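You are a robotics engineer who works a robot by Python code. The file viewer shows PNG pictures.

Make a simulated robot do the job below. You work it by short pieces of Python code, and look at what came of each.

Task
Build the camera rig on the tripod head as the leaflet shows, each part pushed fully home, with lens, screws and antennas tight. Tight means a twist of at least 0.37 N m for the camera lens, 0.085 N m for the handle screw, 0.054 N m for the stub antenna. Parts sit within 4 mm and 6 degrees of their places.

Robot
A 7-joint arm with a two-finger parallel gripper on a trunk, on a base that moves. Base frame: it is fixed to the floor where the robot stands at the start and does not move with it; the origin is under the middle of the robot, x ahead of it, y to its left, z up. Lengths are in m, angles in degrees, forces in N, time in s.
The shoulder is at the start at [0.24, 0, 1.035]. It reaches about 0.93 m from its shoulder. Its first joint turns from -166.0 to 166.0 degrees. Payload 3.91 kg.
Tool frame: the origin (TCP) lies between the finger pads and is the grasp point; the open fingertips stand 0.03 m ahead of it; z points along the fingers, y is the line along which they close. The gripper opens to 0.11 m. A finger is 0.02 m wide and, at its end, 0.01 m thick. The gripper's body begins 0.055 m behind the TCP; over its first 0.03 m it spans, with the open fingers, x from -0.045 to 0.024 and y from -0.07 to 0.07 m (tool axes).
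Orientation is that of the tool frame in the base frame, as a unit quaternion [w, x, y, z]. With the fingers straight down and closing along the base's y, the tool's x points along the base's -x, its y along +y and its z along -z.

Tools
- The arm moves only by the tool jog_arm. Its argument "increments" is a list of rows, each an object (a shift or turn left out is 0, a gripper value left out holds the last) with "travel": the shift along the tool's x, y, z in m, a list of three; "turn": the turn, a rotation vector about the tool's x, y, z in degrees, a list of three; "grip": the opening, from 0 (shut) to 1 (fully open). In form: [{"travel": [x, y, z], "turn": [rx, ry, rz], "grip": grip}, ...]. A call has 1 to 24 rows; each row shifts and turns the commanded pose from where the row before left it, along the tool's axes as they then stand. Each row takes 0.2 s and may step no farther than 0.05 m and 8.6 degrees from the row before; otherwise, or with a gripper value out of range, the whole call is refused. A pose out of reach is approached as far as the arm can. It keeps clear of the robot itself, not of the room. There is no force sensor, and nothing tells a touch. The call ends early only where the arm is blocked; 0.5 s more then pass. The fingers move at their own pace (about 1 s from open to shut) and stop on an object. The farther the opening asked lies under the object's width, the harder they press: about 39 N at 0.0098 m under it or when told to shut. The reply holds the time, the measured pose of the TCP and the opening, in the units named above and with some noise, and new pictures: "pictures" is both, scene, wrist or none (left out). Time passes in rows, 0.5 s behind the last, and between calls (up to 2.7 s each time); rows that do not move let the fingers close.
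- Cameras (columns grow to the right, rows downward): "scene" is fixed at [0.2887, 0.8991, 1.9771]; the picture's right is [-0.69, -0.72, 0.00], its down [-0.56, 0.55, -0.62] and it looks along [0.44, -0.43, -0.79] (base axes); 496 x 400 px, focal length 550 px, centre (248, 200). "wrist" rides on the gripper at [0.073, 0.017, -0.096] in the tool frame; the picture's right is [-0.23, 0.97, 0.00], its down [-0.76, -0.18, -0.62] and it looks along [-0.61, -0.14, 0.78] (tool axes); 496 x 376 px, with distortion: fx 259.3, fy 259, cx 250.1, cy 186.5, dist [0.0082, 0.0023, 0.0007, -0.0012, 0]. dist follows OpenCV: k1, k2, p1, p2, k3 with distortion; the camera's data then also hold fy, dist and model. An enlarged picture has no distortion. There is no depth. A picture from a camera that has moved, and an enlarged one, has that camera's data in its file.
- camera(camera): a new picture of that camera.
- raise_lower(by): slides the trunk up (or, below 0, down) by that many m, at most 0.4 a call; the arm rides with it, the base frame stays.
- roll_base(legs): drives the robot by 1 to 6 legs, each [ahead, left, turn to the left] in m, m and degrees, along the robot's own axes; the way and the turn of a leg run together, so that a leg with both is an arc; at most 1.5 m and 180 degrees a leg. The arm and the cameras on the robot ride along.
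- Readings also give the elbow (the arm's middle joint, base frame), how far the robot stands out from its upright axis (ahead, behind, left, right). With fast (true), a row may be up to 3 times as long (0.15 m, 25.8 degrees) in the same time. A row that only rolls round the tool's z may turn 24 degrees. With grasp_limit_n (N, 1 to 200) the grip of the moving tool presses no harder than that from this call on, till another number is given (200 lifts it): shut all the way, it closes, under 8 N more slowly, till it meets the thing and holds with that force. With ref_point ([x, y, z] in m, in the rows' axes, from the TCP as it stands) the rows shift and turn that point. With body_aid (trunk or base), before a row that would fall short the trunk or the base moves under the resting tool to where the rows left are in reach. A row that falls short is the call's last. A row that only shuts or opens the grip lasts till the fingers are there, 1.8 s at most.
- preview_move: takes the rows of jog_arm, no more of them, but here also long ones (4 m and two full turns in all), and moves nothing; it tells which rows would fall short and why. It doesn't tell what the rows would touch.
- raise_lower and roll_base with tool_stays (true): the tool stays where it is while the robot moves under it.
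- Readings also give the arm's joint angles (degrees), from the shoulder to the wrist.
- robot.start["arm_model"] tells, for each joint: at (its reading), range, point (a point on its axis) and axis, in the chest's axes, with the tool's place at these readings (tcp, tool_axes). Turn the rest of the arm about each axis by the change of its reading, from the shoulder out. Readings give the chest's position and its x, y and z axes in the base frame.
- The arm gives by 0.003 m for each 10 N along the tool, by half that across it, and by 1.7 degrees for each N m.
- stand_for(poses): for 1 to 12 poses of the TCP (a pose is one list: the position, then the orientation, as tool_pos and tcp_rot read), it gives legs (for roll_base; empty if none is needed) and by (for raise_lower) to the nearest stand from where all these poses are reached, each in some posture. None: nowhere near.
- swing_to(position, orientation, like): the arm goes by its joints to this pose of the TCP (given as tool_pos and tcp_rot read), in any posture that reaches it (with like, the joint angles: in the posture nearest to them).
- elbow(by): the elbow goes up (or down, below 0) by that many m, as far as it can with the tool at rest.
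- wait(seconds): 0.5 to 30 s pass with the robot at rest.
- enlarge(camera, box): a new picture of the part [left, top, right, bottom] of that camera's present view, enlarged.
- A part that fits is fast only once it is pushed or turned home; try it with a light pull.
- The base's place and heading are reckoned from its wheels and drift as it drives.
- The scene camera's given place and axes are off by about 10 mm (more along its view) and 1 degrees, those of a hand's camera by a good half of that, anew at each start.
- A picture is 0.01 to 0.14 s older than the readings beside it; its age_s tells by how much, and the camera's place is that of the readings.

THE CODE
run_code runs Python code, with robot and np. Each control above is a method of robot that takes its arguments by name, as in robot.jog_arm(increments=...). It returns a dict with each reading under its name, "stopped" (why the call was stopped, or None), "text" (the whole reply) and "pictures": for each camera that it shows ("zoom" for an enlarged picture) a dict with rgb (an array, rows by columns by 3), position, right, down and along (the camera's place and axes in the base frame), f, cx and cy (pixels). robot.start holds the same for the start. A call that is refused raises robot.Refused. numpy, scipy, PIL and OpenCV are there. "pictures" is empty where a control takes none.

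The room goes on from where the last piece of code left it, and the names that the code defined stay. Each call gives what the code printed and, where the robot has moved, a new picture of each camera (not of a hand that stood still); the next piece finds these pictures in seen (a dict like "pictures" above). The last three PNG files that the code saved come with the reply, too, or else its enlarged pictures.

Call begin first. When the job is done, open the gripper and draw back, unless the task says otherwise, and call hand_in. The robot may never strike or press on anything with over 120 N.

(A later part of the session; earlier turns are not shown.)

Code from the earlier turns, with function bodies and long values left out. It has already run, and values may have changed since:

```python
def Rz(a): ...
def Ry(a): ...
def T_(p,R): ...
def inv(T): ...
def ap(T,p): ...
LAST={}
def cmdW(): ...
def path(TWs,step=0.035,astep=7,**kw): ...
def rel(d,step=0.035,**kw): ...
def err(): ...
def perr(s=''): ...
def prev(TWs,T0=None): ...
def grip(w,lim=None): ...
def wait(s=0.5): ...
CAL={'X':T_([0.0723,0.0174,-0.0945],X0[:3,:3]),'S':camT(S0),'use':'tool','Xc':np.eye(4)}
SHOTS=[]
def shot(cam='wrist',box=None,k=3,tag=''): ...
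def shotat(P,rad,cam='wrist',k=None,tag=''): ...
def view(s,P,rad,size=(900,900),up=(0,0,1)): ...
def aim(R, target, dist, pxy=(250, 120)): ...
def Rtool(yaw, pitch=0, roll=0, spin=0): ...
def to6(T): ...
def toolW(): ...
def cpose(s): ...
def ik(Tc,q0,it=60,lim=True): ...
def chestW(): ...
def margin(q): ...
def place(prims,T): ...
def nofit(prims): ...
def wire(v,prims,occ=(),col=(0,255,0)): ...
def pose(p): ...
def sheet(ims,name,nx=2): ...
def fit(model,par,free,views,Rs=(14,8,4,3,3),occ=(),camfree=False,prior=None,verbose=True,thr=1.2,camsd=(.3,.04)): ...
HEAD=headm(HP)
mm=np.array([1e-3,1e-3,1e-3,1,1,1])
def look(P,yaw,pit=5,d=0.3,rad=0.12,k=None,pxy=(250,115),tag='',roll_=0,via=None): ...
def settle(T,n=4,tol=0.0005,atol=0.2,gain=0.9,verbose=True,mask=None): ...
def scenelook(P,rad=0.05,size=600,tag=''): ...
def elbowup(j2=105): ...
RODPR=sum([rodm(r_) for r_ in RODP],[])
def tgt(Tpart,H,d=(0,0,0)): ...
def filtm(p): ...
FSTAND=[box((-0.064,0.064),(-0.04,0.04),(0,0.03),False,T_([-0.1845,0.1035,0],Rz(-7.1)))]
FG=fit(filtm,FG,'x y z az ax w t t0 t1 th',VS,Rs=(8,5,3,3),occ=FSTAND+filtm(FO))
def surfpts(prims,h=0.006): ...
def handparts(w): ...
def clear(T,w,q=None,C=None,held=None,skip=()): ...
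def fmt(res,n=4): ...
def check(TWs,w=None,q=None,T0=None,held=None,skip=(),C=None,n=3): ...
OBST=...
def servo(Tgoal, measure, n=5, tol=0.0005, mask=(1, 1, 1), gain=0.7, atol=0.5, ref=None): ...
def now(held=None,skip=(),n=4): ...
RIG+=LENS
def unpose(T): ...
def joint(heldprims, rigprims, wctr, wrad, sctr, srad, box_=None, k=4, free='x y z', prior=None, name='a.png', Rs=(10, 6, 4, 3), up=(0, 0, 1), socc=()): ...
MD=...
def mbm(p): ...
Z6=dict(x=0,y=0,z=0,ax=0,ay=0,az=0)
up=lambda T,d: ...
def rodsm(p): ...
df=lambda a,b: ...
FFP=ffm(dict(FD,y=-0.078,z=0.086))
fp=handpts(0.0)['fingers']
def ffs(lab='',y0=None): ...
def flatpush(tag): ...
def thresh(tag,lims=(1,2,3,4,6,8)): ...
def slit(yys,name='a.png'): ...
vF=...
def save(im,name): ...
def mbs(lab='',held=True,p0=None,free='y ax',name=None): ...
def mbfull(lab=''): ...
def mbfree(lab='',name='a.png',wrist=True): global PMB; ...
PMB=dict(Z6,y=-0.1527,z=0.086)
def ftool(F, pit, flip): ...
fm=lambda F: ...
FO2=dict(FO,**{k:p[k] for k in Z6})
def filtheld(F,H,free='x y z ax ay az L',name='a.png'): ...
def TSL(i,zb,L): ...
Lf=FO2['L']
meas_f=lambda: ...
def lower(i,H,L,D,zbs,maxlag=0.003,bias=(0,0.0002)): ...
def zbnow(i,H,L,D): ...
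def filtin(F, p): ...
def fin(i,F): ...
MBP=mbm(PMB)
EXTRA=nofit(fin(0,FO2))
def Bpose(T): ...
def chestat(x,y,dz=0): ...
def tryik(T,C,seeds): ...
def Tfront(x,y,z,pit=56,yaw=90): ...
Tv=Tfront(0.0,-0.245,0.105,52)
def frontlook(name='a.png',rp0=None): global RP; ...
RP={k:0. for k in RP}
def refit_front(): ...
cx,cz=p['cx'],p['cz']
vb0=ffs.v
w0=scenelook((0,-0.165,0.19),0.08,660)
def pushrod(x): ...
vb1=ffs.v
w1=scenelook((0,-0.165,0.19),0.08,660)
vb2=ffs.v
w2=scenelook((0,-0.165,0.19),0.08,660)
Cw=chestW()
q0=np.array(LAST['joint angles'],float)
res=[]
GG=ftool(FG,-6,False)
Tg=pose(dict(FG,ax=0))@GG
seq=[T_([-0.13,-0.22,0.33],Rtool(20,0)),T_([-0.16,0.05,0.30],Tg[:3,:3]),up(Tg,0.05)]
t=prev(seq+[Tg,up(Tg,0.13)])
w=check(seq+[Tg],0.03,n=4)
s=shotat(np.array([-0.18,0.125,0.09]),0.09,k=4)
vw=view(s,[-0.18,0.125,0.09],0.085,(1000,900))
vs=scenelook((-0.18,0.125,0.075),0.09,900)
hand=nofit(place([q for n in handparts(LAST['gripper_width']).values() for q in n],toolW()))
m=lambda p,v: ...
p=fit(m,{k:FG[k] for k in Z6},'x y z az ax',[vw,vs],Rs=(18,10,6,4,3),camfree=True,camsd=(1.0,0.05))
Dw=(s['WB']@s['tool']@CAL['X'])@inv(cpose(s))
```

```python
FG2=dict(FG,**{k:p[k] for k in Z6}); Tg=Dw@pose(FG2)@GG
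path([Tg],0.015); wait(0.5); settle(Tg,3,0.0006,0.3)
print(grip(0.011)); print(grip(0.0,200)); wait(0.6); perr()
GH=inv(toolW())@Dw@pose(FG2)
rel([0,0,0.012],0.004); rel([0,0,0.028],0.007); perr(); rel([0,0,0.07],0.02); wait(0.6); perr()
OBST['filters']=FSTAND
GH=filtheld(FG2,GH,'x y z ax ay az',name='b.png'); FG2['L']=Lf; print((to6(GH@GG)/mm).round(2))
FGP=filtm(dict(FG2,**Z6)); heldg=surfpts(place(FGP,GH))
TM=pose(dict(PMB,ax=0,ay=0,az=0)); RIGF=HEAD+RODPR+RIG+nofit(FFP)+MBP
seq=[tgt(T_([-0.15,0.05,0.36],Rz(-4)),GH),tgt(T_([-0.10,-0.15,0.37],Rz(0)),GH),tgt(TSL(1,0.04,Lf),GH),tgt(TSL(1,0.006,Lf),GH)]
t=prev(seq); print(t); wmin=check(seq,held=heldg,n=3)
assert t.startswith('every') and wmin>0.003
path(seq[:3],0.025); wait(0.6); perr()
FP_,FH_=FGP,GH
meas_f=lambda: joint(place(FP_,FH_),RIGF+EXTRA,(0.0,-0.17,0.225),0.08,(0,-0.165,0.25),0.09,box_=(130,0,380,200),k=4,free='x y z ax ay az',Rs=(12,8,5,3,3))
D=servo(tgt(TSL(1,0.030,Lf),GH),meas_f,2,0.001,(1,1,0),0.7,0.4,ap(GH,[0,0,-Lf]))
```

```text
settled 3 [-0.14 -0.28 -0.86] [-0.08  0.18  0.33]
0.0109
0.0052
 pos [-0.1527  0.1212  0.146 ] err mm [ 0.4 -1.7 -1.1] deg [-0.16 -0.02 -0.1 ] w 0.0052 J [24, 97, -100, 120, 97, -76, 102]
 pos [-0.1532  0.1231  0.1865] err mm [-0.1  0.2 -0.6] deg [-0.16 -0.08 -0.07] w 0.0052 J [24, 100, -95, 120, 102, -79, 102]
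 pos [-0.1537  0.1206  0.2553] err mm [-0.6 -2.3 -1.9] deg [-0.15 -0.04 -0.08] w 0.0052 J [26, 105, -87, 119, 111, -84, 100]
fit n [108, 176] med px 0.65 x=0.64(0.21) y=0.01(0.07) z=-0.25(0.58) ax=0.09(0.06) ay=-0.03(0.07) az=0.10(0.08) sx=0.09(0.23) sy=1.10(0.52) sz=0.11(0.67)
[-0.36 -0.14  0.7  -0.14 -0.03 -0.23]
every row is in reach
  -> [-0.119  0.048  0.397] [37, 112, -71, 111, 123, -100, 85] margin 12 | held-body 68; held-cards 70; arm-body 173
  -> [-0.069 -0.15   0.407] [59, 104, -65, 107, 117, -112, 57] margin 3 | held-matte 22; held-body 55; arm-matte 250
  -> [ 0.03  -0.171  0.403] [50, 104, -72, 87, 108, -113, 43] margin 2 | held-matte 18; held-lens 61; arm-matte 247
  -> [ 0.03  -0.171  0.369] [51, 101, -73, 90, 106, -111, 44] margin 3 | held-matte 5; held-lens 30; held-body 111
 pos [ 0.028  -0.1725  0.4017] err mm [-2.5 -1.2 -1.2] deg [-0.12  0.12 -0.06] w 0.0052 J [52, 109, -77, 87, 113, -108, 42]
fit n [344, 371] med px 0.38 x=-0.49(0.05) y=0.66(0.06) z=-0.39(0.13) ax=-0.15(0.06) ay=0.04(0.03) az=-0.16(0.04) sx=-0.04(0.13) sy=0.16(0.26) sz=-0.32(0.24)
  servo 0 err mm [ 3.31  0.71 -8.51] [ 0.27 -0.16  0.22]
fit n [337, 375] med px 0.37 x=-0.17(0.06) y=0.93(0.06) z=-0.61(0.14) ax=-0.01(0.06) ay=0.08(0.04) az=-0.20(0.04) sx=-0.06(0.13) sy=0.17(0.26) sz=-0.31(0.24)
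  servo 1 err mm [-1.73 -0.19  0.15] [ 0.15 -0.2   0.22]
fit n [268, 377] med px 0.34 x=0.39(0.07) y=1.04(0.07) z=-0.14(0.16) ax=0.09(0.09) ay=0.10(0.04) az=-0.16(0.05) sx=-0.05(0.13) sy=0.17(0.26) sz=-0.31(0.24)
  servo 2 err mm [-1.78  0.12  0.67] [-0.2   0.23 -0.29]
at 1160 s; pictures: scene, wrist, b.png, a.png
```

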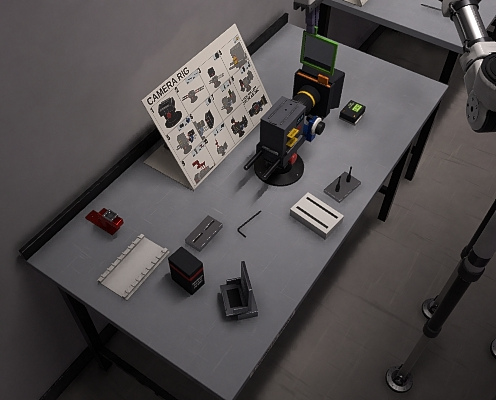

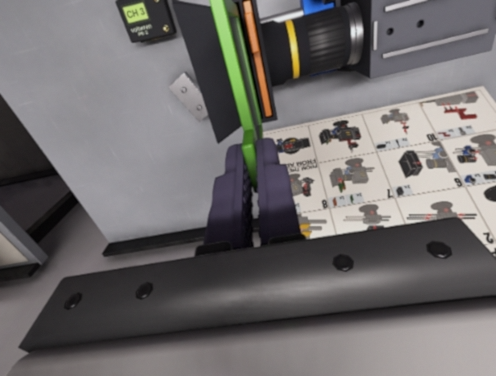

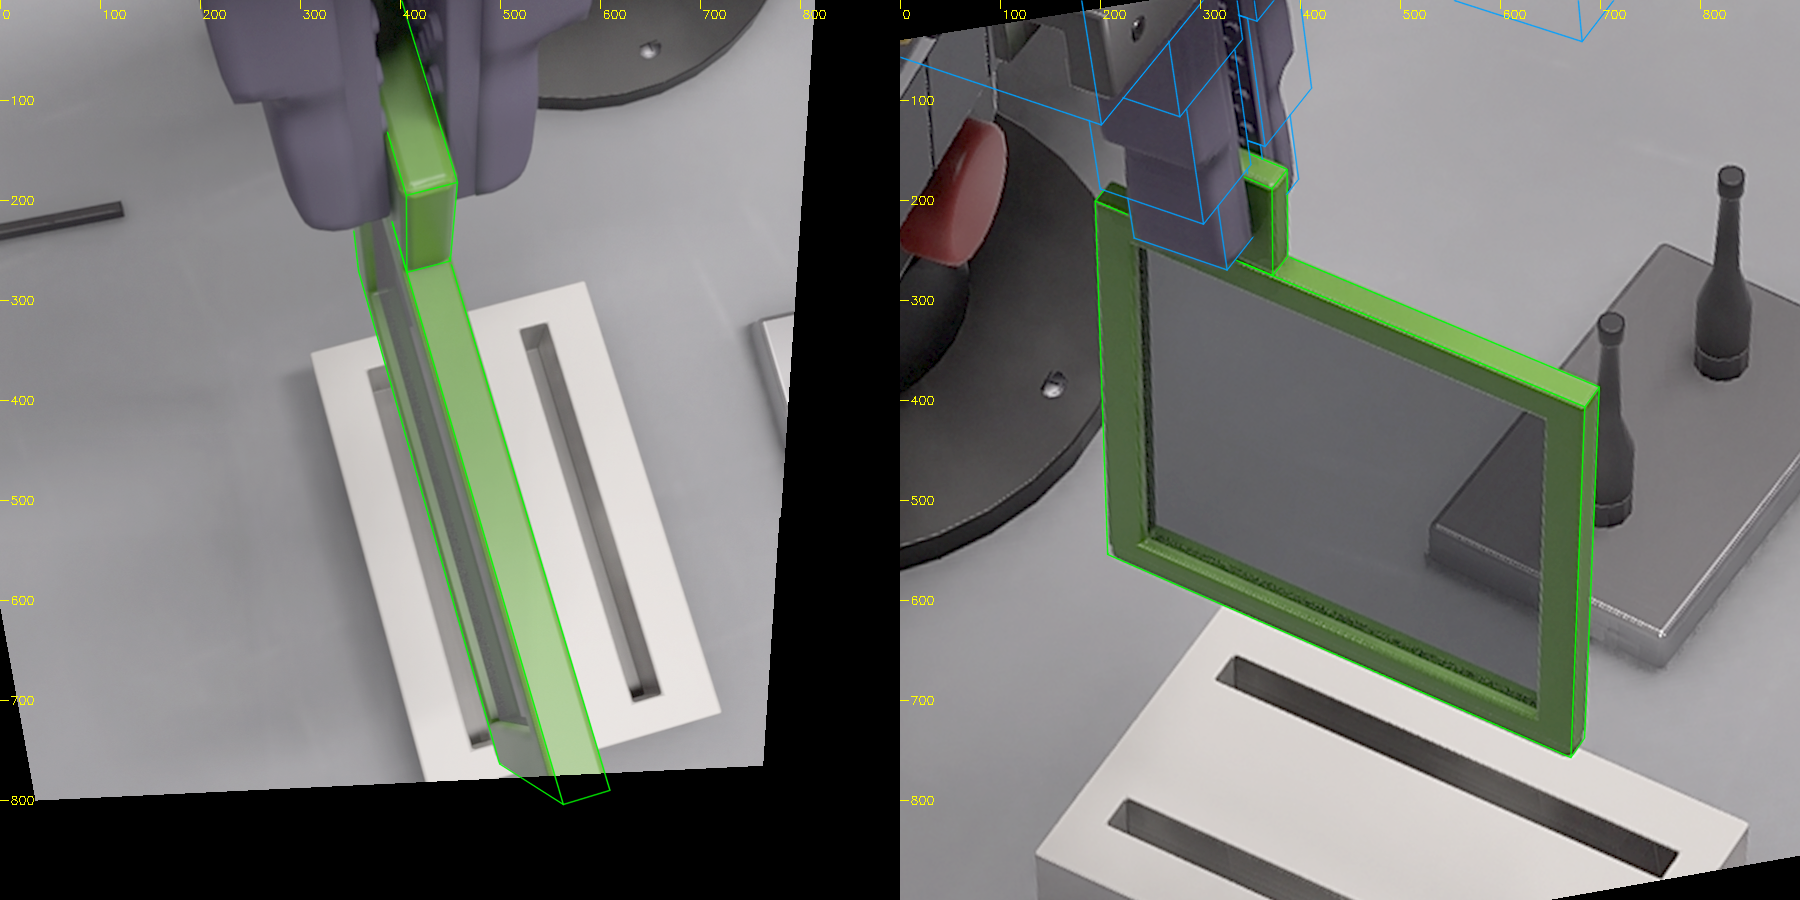

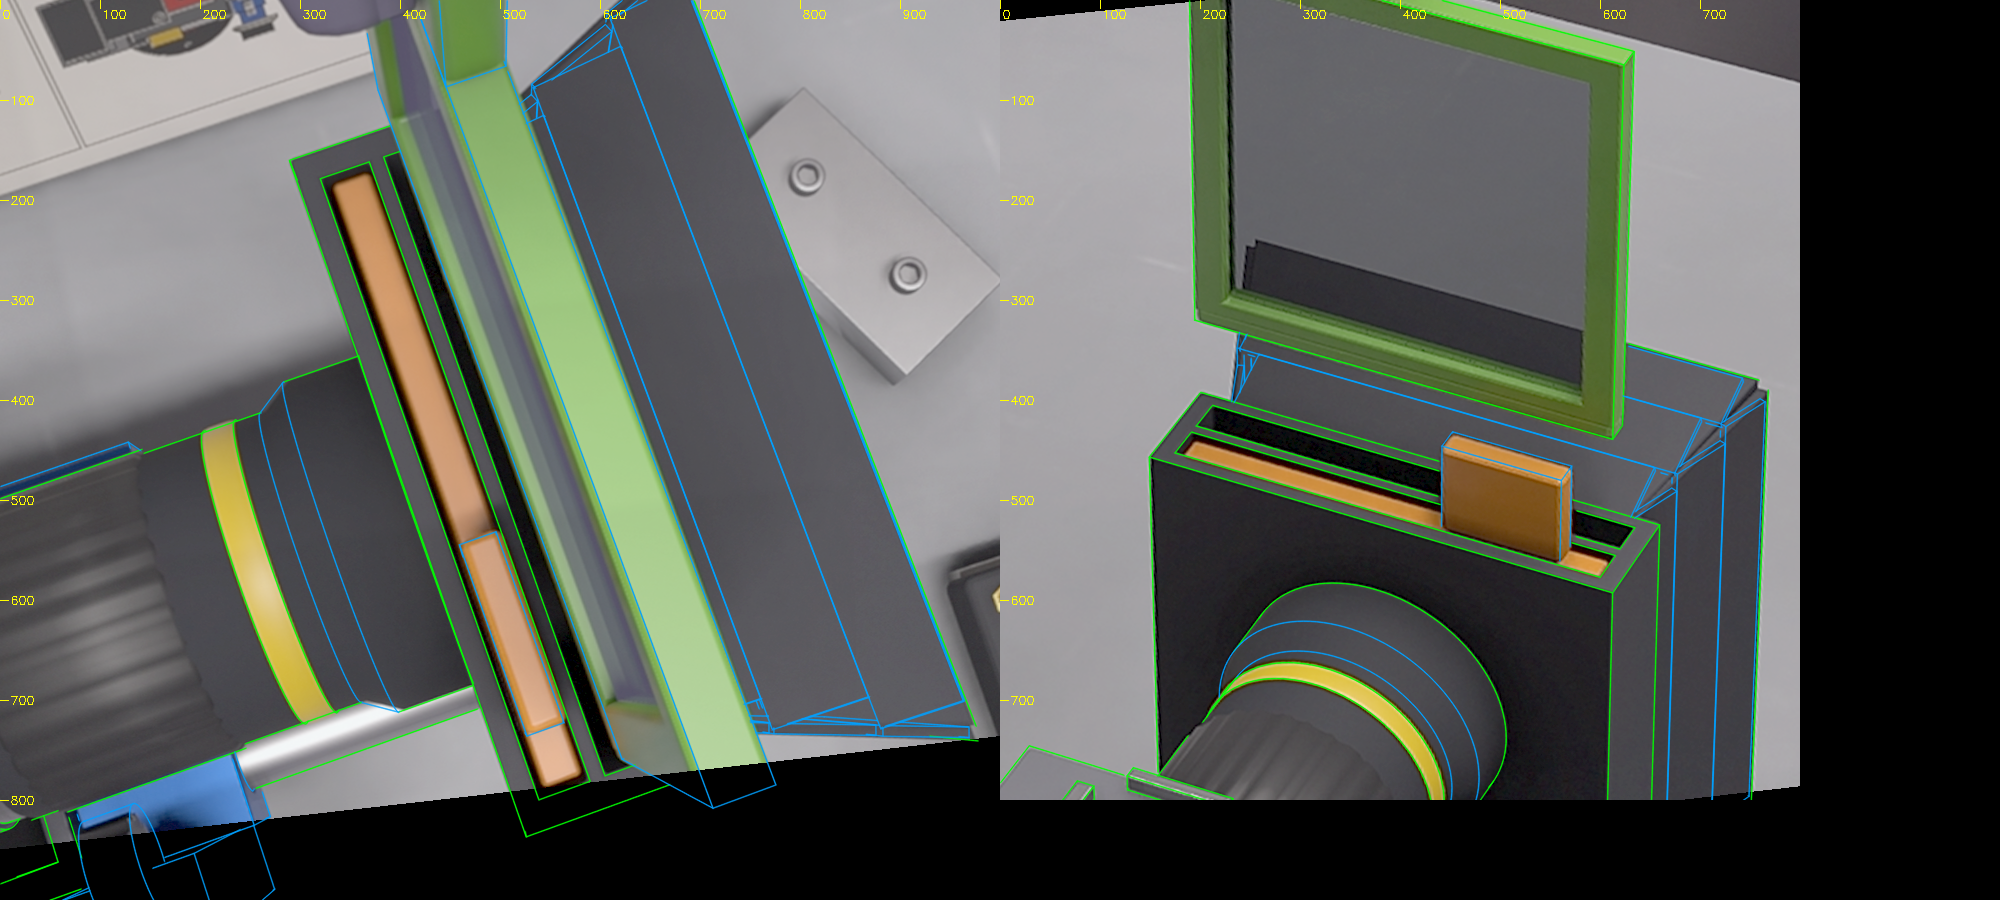

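```python
rel([-0.001,0,-0.024],0.006); wait(0.5)
D=servo(tgt(TSL(1,0.004,Lf),GH),meas_f,5,0.0006,(1,1,0),0.6,0.4,ap(GH,[0,0,-Lf]))
e=ap(inv(D)@toolW()@GH,[0,0,-Lf])-ap(TSL(1,0,Lf),[0,0,-Lf]); print('bottom edge off',(e*1e3).round(2))
assert np.abs(e[:2]).max()<0.0009
ok=lower(1,GH,Lf,D,[0.001,-0.002,-0.006,-0.012,-0.02,-0.03,-0.04,-0.05],bias=(0,0.0003))
if ok:
    D=meas_f(); ok=lower(1,GH,Lf,D,[-0.06,-0.07,-0.08,-0.088,-0.094],bias=(0,0.0003))
    wait(0.5); D=meas_f(); print('zb',zbnow(1,GH,Lf,D))
```

```text
fit n [252, 411] med px 0.34 x=-0.03(0.07) y=0.51(0.08) z=0.06(0.17) ax=0.08(0.09) ay=0.11(0.04) az=-0.19(0.05) sx=-0.06(0.13) sy=0.23(0.26) sz=-0.25(0.23)
  servo 0 err mm [-1.28  0.15 -2.7 ] [-0.19  0.24 -0.25]
fit n [255, 421] med px 0.38 x=-0.08(0.07) y=1.48(0.07) z=-0.27(0.16) ax=0.08(0.09) ay=0.13(0.04) az=-0.19(0.05) sx=-0.07(0.13) sy=0.24(0.26) sz=-0.25(0.23)
  servo 1 err mm [-0.54  0.78 -0.44] [-0.22  0.23 -0.27]
fit n [309, 406] med px 0.39 x=-0.63(0.06) y=0.73(0.07) z=0.47(0.15) ax=-0.05(0.07) ay=0.09(0.04) az=-0.14(0.04) sx=-0.07(0.13) sy=0.23(0.26) sz=-0.24(0.23)
  servo 2 err mm [-0.61  0.44 -0.63] [ 0.22 -0.13  0.27]
fit n [311, 414] med px 0.43 x=0.67(0.06) y=1.22(0.07) z=-0.02(0.14) ax=-0.04(0.07) ay=0.07(0.04) az=-0.19(0.04) sx=-0.08(0.13) sy=0.24(0.26) sz=-0.24(0.23)
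  servo 3 err mm [0.7  0.21 0.81] [ 0.2  -0.14  0.25]
fit n [260, 404] med px 0.39 x=-0.15(0.07) y=0.57(0.08) z=0.12(0.17) ax=0.08(0.09) ay=0.09(0.04) az=-0.20(0.05) sx=-0.07(0.13) sy=0.23(0.26) sz=-0.25(0.23)
  servo 4 err mm [-0.56 -1.2   0.44] [-0.64  0.01 -0.27]
fit n [305, 398] med px 0.39 x=0.12(0.06) y=0.54(0.07) z=0.16(0.14) ax=-0.07(0.07) ay=0.07(0.04) az=-0.22(0.04) sx=-0.07(0.13) sy=0.23(0.26) sz=-0.24(0.23)
  servo 5 err mm [-0.4  -0.12 -0.4 ] [ 0.17 -0.08 -0.25]
bottom edge off [0.4  0.12 4.4 ]
  zb 2.1 xy err [1.1 0.6] lag 1.1 rot [-0.19  0.1   0.24]
  zb -1.5 xy err [-1.   0.9] lag 0.4 rot [-0.2   0.06  0.26]
  zb -6.8 xy err [-0.4  0.6] lag -0.9 rot [-0.17  0.12  0.3 ]
  zb -13.0 xy err [-0.3  0.4] lag -1.1 rot [-0.19  0.1   0.27]
  zb -21.9 xy err [-0.9 -0.7] lag -2.0 rot [-0.21  0.1   0.27]
  zb -31.1 xy err [-0.3  1.1] lag -1.1 rot [-0.22  0.06  0.29]
  zb -40.9 xy err [-0.7  1.2] lag -0.9 rot [-0.12  0.09  0.29]
  zb -50.5 xy err [ 0.  -0.5] lag -0.6 rot [-0.07  0.16  0.25]
fit n [226, 416] med px 0.31 x=0.01(0.07) y=0.60(0.08) z=-0.37(0.14) ax=0.01(0.10) ay=-0.00(0.05) az=-0.24(0.05) sx=-0.11(0.13) sy=0.22(0.26) sz=-0.21(0.23)
  zb -60.6 xy err [-0.6 -0.8] lag -0.6 rot [ 0.06 -0.01  0.24]
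  zb -69.9 xy err [0.4 0.2] lag 0.1 rot [-0.07  0.08  0.23]
  zb -79.1 xy err [0.5 0.7] lag 0.9 rot [-0.09  0.    0.24]
  zb -88.2 xy err [0.2 0.4] lag -0.2 rot [-0.08  0.09  0.25]
  zb -93.5 xy err [-0.3  0.5] lag 0.5 rot [-0.07  0.06  0.24]
fit n [229, 364] med px 0.30 x=0.19(0.09) y=0.90(0.08) z=-0.21(0.12) ax=-0.03(0.09) ay=-0.05(0.07) az=-0.20(0.06) sx=-0.13(0.13) sy=0.23(0.26) sz=-0.18(0.24)
zb -93.29223305052356
at 1178 s; pictures: scene, wrist, a.png
```

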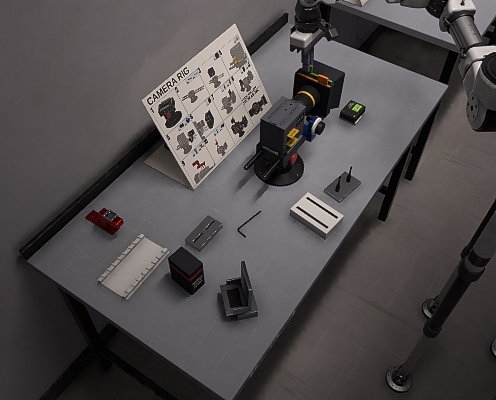

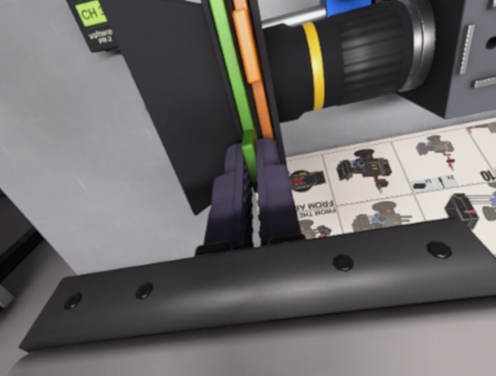

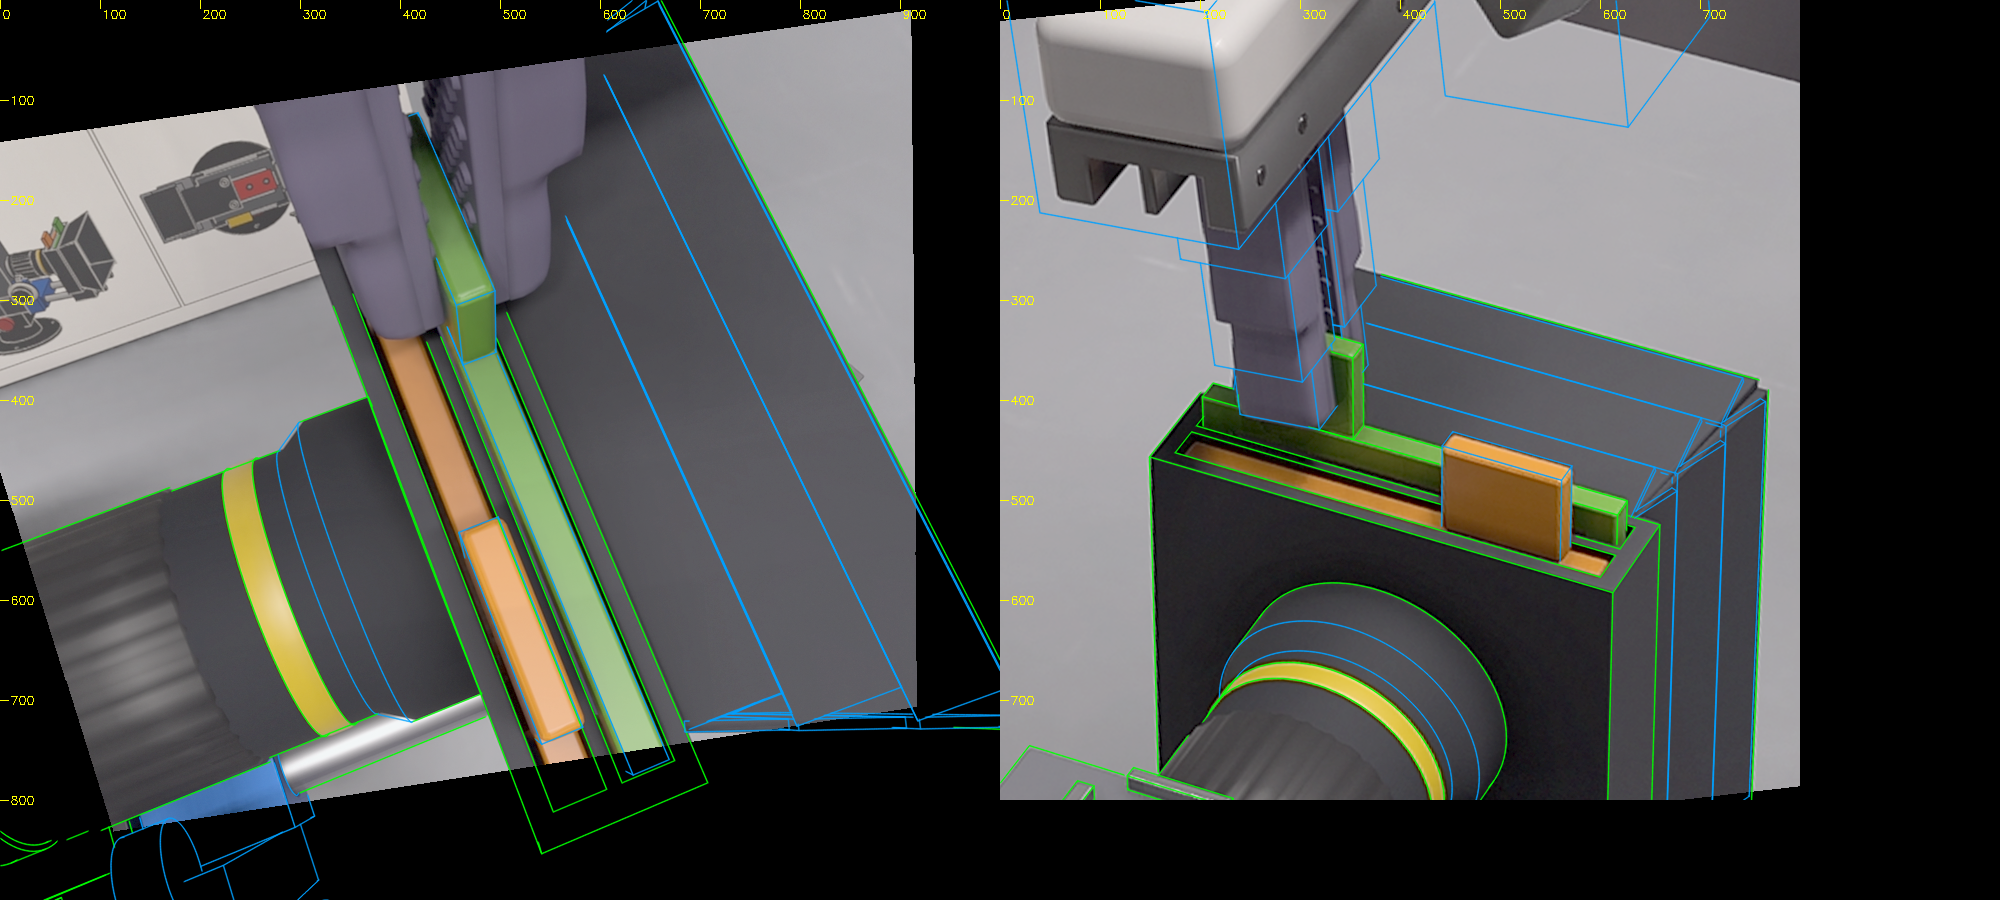

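```python
import inspect
print(np.round(toolW(),4)); print(err()); print(zbnow(1,GH,Lf,D))
```

```text
[[-0.9943 -0.0047 -0.1061  0.0302]
 [-0.0042  1.     -0.0048 -0.1713]
 [ 0.1061 -0.0043 -0.9943  0.2697]
 [ 0.      0.      0.      1.    ]]
(array([-0.0957, -1.3087, -0.9326]), array([-0.0841,  0.2276,  0.2767]))
-93.29223305052356
at 1178 s; pictures: none, as the robot has not moved
```

```python
ok=lower(1,GH,Lf,D,[-95.5,-97.5,-99.3,-100.8] and [-0.0955,-0.0975,-0.0993,-0.1006],maxlag=0.0015)
print(ok, zbnow(1,GH,Lf,D), err())
v=scenelook((0,-0.165,0.21),0.07,900); sheet([v.draw(0.5)],'a.png')
```

```text
zb -96.2 xy err [-1.2  0.9] lag -0.6 rot [-0.14 -0.05  0.28]
  zb -98.2 xy err [0.9 0.1] lag -0.7 rot [-0.11  0.01  0.32]
  zb -100.2 xy err [-0.6 -0.3] lag -0.9 rot [ 0.01 -0.04  0.27]
  zb -101.4 xy err [-0.   0.3] lag -0.7 rot [-0.15 -0.09  0.3 ]
True -101.39192772848298 (array([-0.6458, -1.3259, -1.677 ]), array([-0.1232,  0.1278,  0.2883]))
at 1180 s; pictures: scene, wrist, a.png
```

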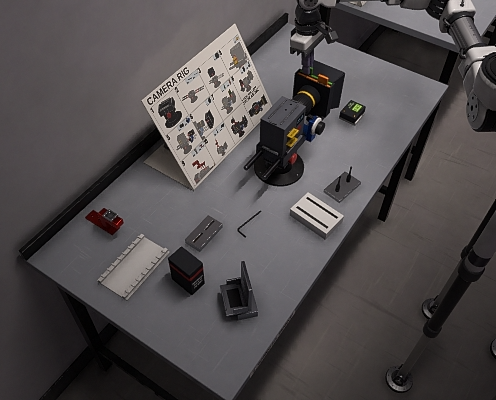

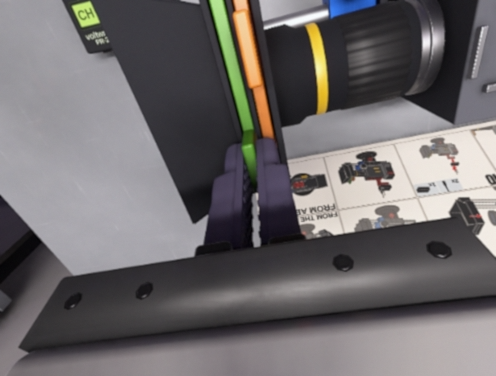

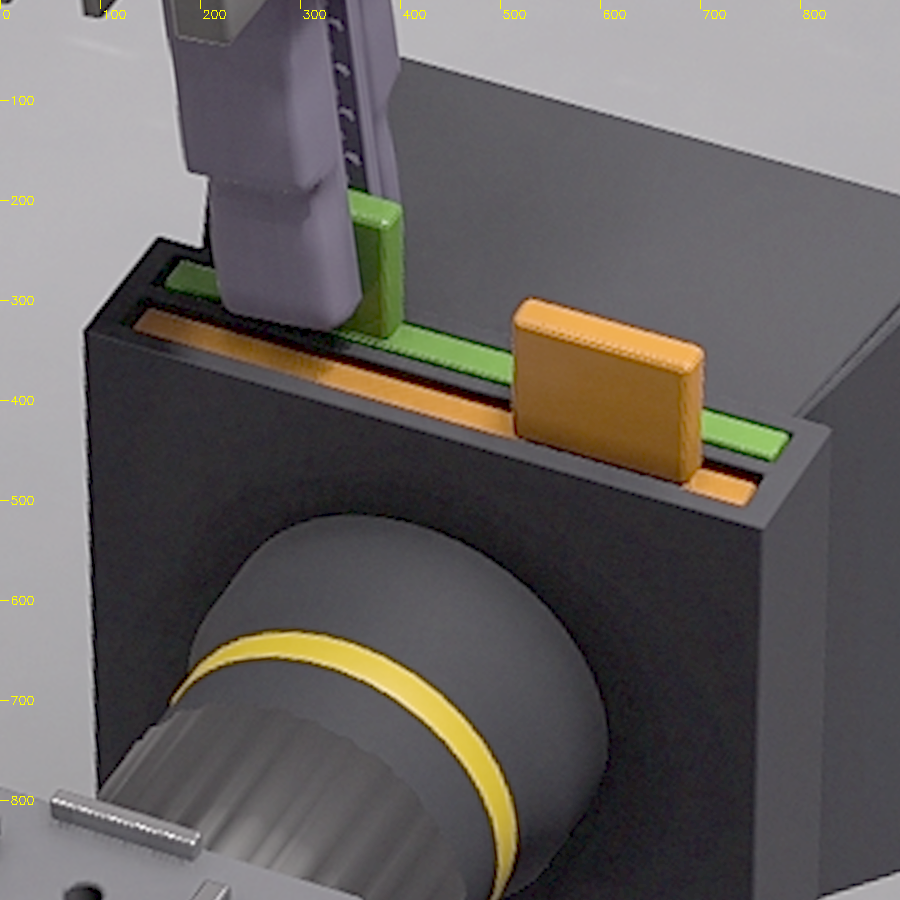

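```python
grip(0.015); wait(0.5)
v1=scenelook((0,-0.165,0.22),0.06,900)
rel([0,0,0.012],0.006); rel([0,0,0.04],0.02)
v2=scenelook((0,-0.165,0.22),0.06,900)
sheet([v1.draw(0.5),v2.draw(0.5)],'a.png'); print(toolW()[:3,3])
```

```text
[ 0.0315 -0.172   0.3139]
at 1182 s; pictures: scene, wrist, a.png
```

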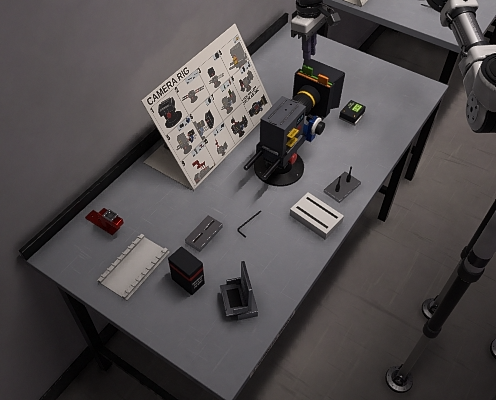

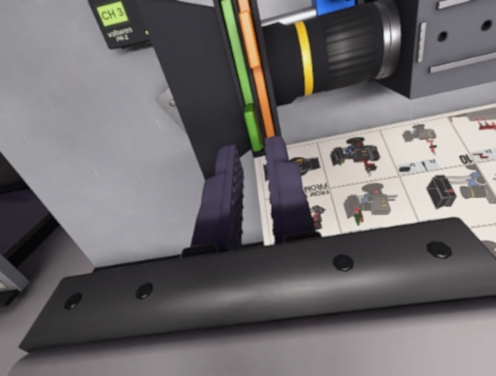

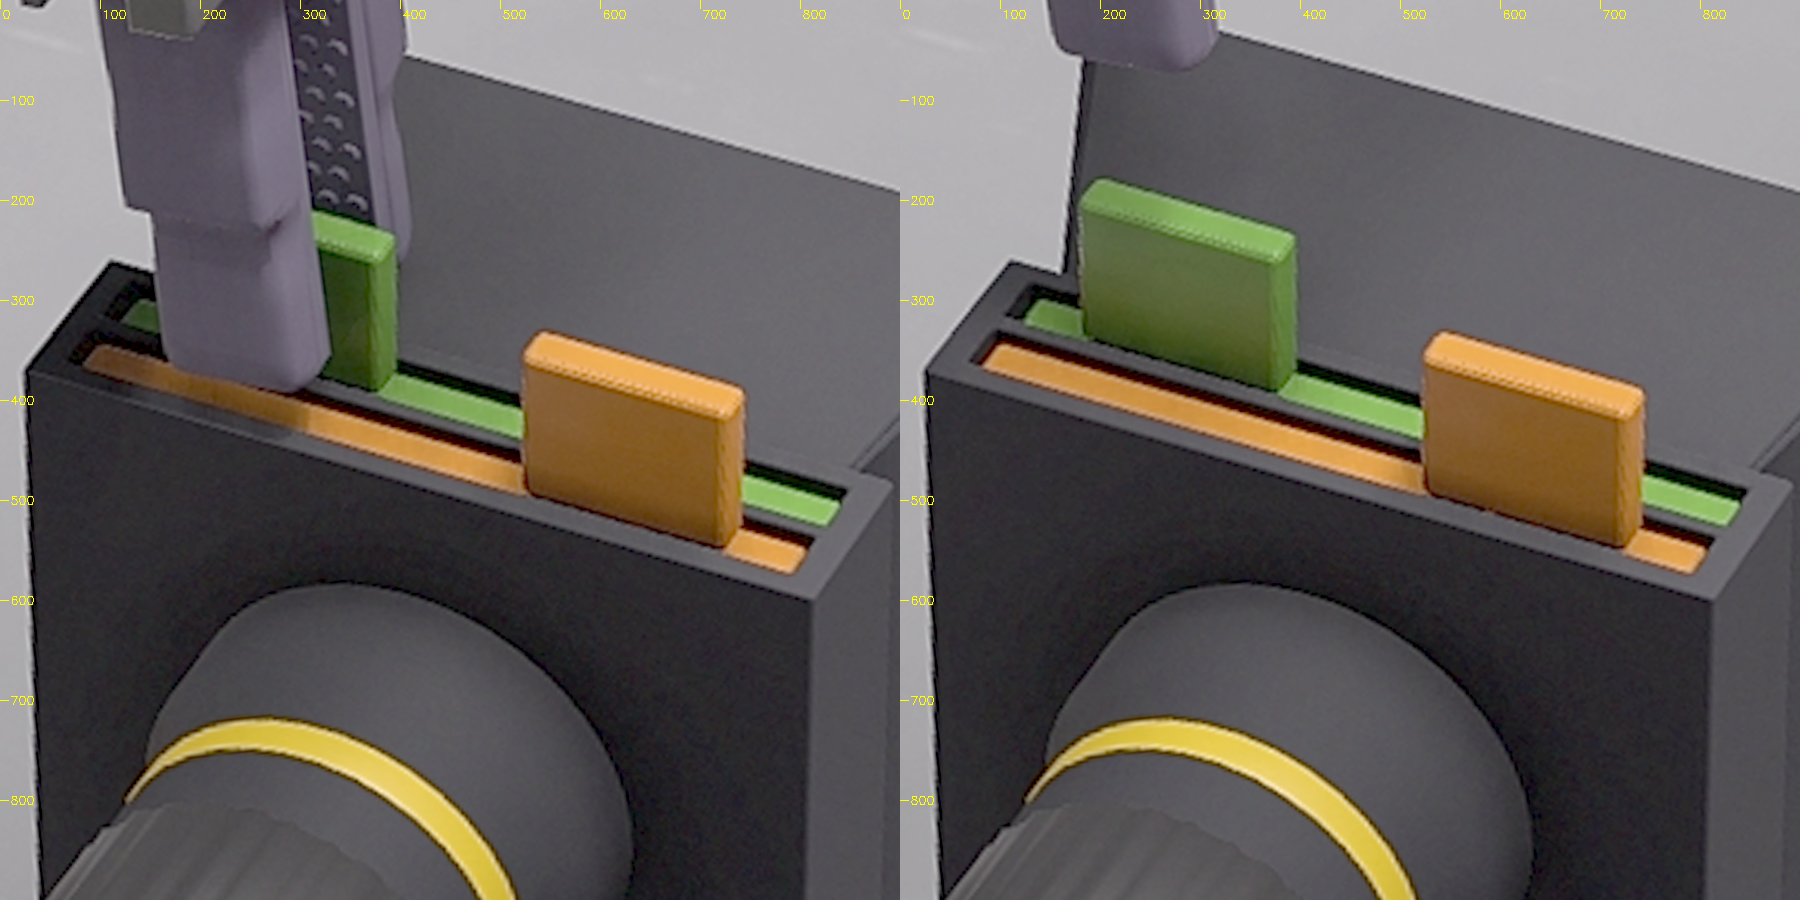

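```python
EXTRA=nofit(fin(0,FO2)+fin(1,FG2))
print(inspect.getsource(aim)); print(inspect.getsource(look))
print(PMB); print(FO2); print(FG2); print(MD)
mbfree(name='a.png'); print(PMB)
```

```text
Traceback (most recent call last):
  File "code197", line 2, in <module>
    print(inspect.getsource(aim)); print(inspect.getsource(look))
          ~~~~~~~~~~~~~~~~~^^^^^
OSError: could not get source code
at 1182 s; pictures: none, as the robot has not moved
```

```python
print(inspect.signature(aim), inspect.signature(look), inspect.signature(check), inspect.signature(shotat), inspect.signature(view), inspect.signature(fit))
print(PMB); print(FO2); print(FG2); print(MD)
mbfree(name='a.png'); print(PMB)
```

```text
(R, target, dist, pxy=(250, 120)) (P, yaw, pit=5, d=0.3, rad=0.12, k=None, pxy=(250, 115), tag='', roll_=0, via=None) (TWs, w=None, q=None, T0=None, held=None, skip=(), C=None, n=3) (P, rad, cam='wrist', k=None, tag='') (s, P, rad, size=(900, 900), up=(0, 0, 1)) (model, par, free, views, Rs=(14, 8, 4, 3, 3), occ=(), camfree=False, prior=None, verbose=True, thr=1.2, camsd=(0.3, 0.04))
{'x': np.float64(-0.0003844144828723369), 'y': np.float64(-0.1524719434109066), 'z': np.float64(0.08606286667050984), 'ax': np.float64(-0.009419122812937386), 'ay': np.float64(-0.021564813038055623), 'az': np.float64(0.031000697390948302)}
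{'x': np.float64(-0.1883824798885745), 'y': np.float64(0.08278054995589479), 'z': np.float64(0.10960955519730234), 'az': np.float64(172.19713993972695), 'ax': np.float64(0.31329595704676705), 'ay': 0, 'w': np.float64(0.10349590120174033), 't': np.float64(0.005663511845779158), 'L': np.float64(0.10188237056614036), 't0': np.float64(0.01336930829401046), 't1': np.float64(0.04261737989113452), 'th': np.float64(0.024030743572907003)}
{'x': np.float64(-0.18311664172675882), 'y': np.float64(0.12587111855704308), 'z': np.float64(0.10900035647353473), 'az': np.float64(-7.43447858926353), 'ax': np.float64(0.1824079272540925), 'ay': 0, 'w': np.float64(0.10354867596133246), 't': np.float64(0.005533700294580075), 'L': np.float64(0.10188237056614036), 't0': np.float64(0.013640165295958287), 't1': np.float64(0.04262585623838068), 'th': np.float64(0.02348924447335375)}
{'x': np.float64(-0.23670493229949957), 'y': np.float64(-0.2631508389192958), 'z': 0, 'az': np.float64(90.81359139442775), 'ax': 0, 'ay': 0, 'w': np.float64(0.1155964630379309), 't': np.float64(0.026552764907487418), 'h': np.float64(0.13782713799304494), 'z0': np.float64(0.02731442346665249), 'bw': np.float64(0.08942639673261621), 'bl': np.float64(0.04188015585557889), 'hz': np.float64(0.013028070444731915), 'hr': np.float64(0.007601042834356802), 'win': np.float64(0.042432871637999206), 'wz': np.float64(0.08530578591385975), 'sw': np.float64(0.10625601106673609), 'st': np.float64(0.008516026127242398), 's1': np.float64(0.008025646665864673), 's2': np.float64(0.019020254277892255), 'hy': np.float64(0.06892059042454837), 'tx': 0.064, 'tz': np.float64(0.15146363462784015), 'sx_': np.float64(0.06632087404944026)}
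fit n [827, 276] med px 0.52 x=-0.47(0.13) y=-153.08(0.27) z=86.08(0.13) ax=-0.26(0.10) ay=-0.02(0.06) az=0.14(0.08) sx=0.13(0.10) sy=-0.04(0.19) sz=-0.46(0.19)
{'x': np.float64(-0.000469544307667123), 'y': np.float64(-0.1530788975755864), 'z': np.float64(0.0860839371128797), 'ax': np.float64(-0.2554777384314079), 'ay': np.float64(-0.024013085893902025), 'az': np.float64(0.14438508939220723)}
at 1182 s; pictures: a.png
```

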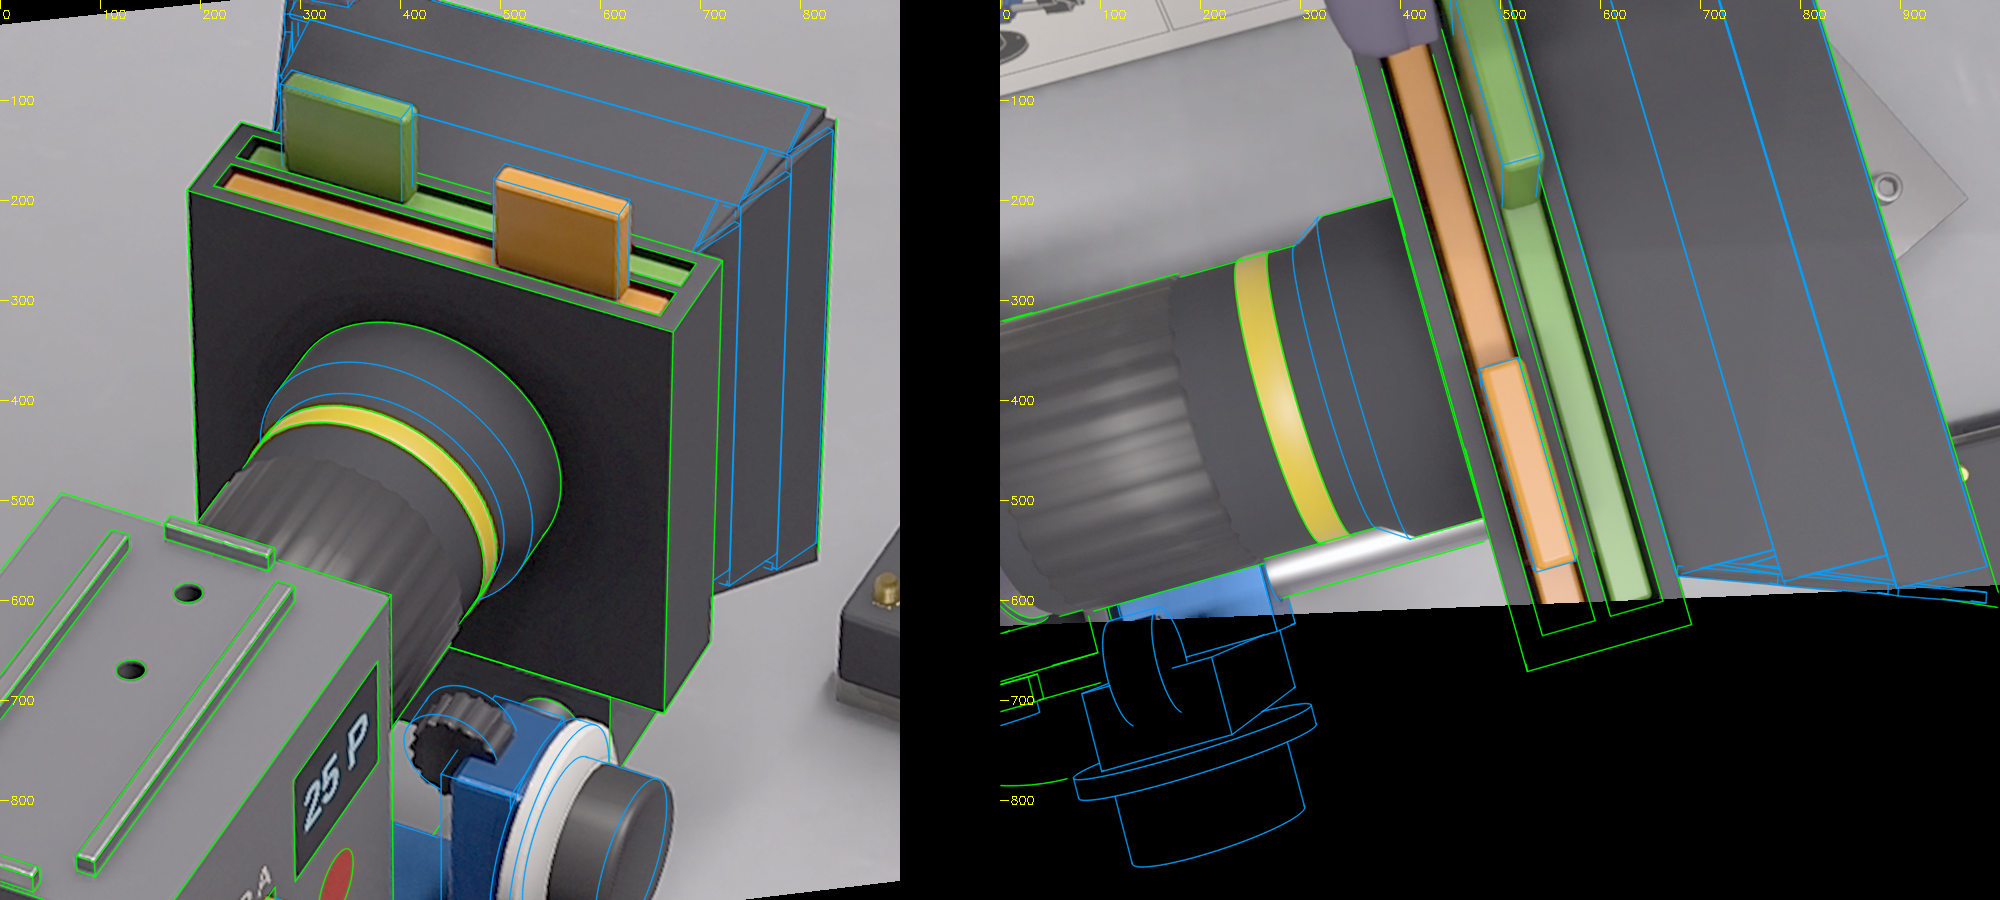

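```python
MBP=mbm(PMB); OBST['matte']=MBP+EXTRA
grip(0.06)
rel([0,0,0.04],0.02)
T=aim(Rtool(0,-25),np.array([0,-0.166,0.224]),0.22,(250,90)); print(np.round(T,3)); print(fmt(check([T])) if False else check([T])); print(prev([T])[:200] if isinstance(prev([T]),str) else prev([T]))
```

```text
[[-0.906  0.    -0.423  0.058]
 [ 0.     1.     0.    -0.167]
 [ 0.423  0.    -0.906  0.317]
 [ 0.     0.     0.     1.   ]]
  -> [ 0.058 -0.167  0.317] [40, 102, -88, 70, 115, -116, 35] margin -1 | fingers-matte 47; arm-matte 161; arm-wall 178
0.046852683315324155
every row is in reach
at 1184 s; pictures: scene, wrist
```

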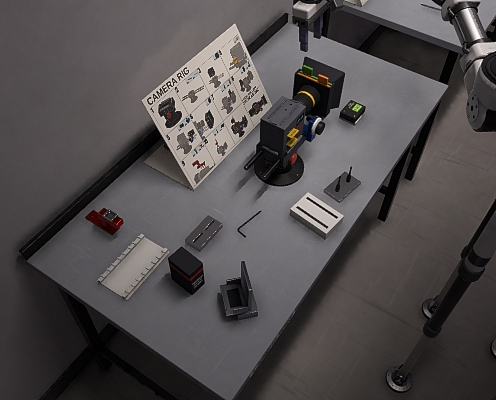

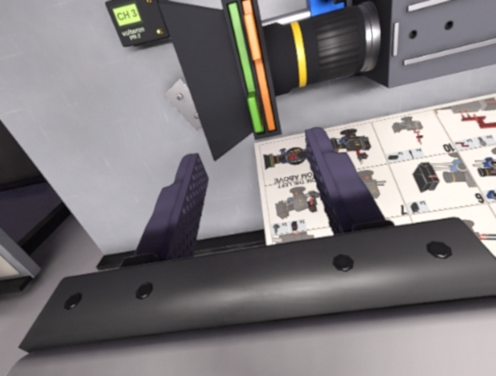

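```python
T=aim(Rtool(0,-15),np.array([0,-0.166,0.224]),0.215,(250,90)); c=check([T]); 
if c>0.02:
    path([T]); s=shotat(np.array([0,-0.166,0.224]),0.075,k=6); v=view(s,[0,-0.166,0.224],0.066,(1500,700),up=(0,-1,0)); print(s['position'] if 'position' in s else s.keys())
    sheet([v.draw(0.7)],'a.png')
```

```text
-> [ 0.041 -0.167  0.321] [47, 103, -85, 84, 112, -108, 40] margin 7 | fingers-matte 49; arm-matte 162; arm-lens 212
dict_keys(['cam', 'tiles', 'tool', 'given', 'WB', 'tag', 'J', 'w', 'chest', 'id', 'cmd', 'fusB'])
at 1185 s; pictures: scene, wrist, a.png
```

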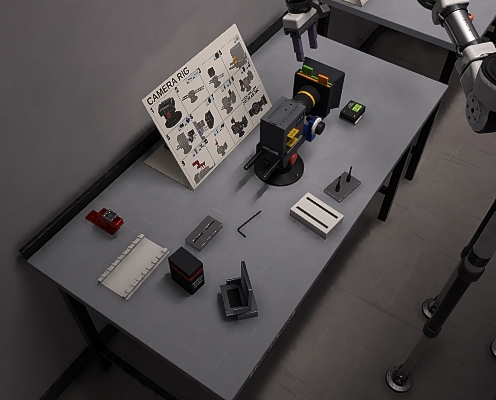

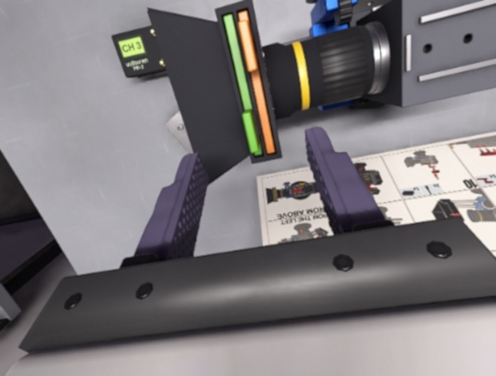

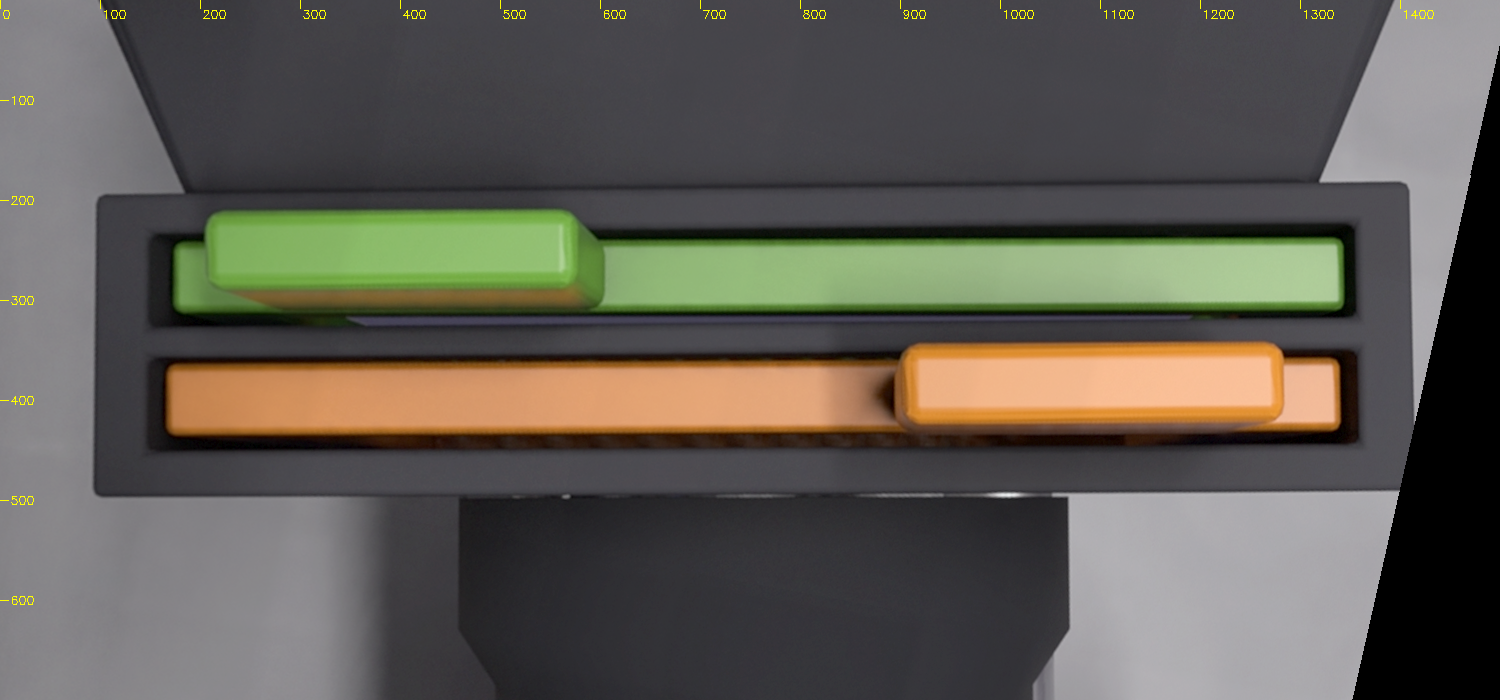

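```python
vs=scenelook((0,-0.165,0.225),0.065,900); vw=view(s,[0,-0.166,0.224],0.068,(1500,700),up=(0,-1,0))
def fin2(i,F,p,k):
    return filtm(dict(F,**unpose(pose({q:p[q] for q in Z6})@T_([p['fx'+k],-(MD['s1'],MD['s2'])[i]+p['fy'+k],MD['h']-0.0008+p['fz'+k]],Ry(p['ab'+k])@Rz(180 if i==0 else 0)))))
Fs=dict(FO2,th=0.024,t0=0.0135,t1=0.0426,t=0.0056)
m=lambda p,v: mbm({q:p[q] for q in Z6})+fin2(0,Fs,p,'o')+fin2(1,Fs,p,'g')+RIG
p0=dict(PMB,fxo=0,fyo=0,fzo=0,abo=0,fxg=0,fyg=0,fzg=0,abg=0)
p=fit(m,p0,'x y z fxo fyo fzo abo fxg fyg fzg abg',[vs,vw],Rs=(8,5,4,3,3),camfree=True,camsd=(0.7,0.1),prior=dict(x=.5,y=.5,z=.5))
sheet([vs.draw(0.5,wire(vs,m(p,vs)))],'a.png'); sheet([vw.draw(0.5,wire(vw,m(p,vw)))],'b.png')
```

```text
fit n [393, 405] med px 0.52 x=-0.46(0.04) y=-152.97(0.06) z=85.75(0.07) fxo=-0.18(0.08) fyo=0.15(0.05) fzo=-0.66(0.14) abo=0.19(0.22) fxg=-1.40(0.04) fyg=1.22(0.06) fzg=0.38(0.09) abg=0.29(0.11)
at 1185 s; pictures: a.png, b.png
```

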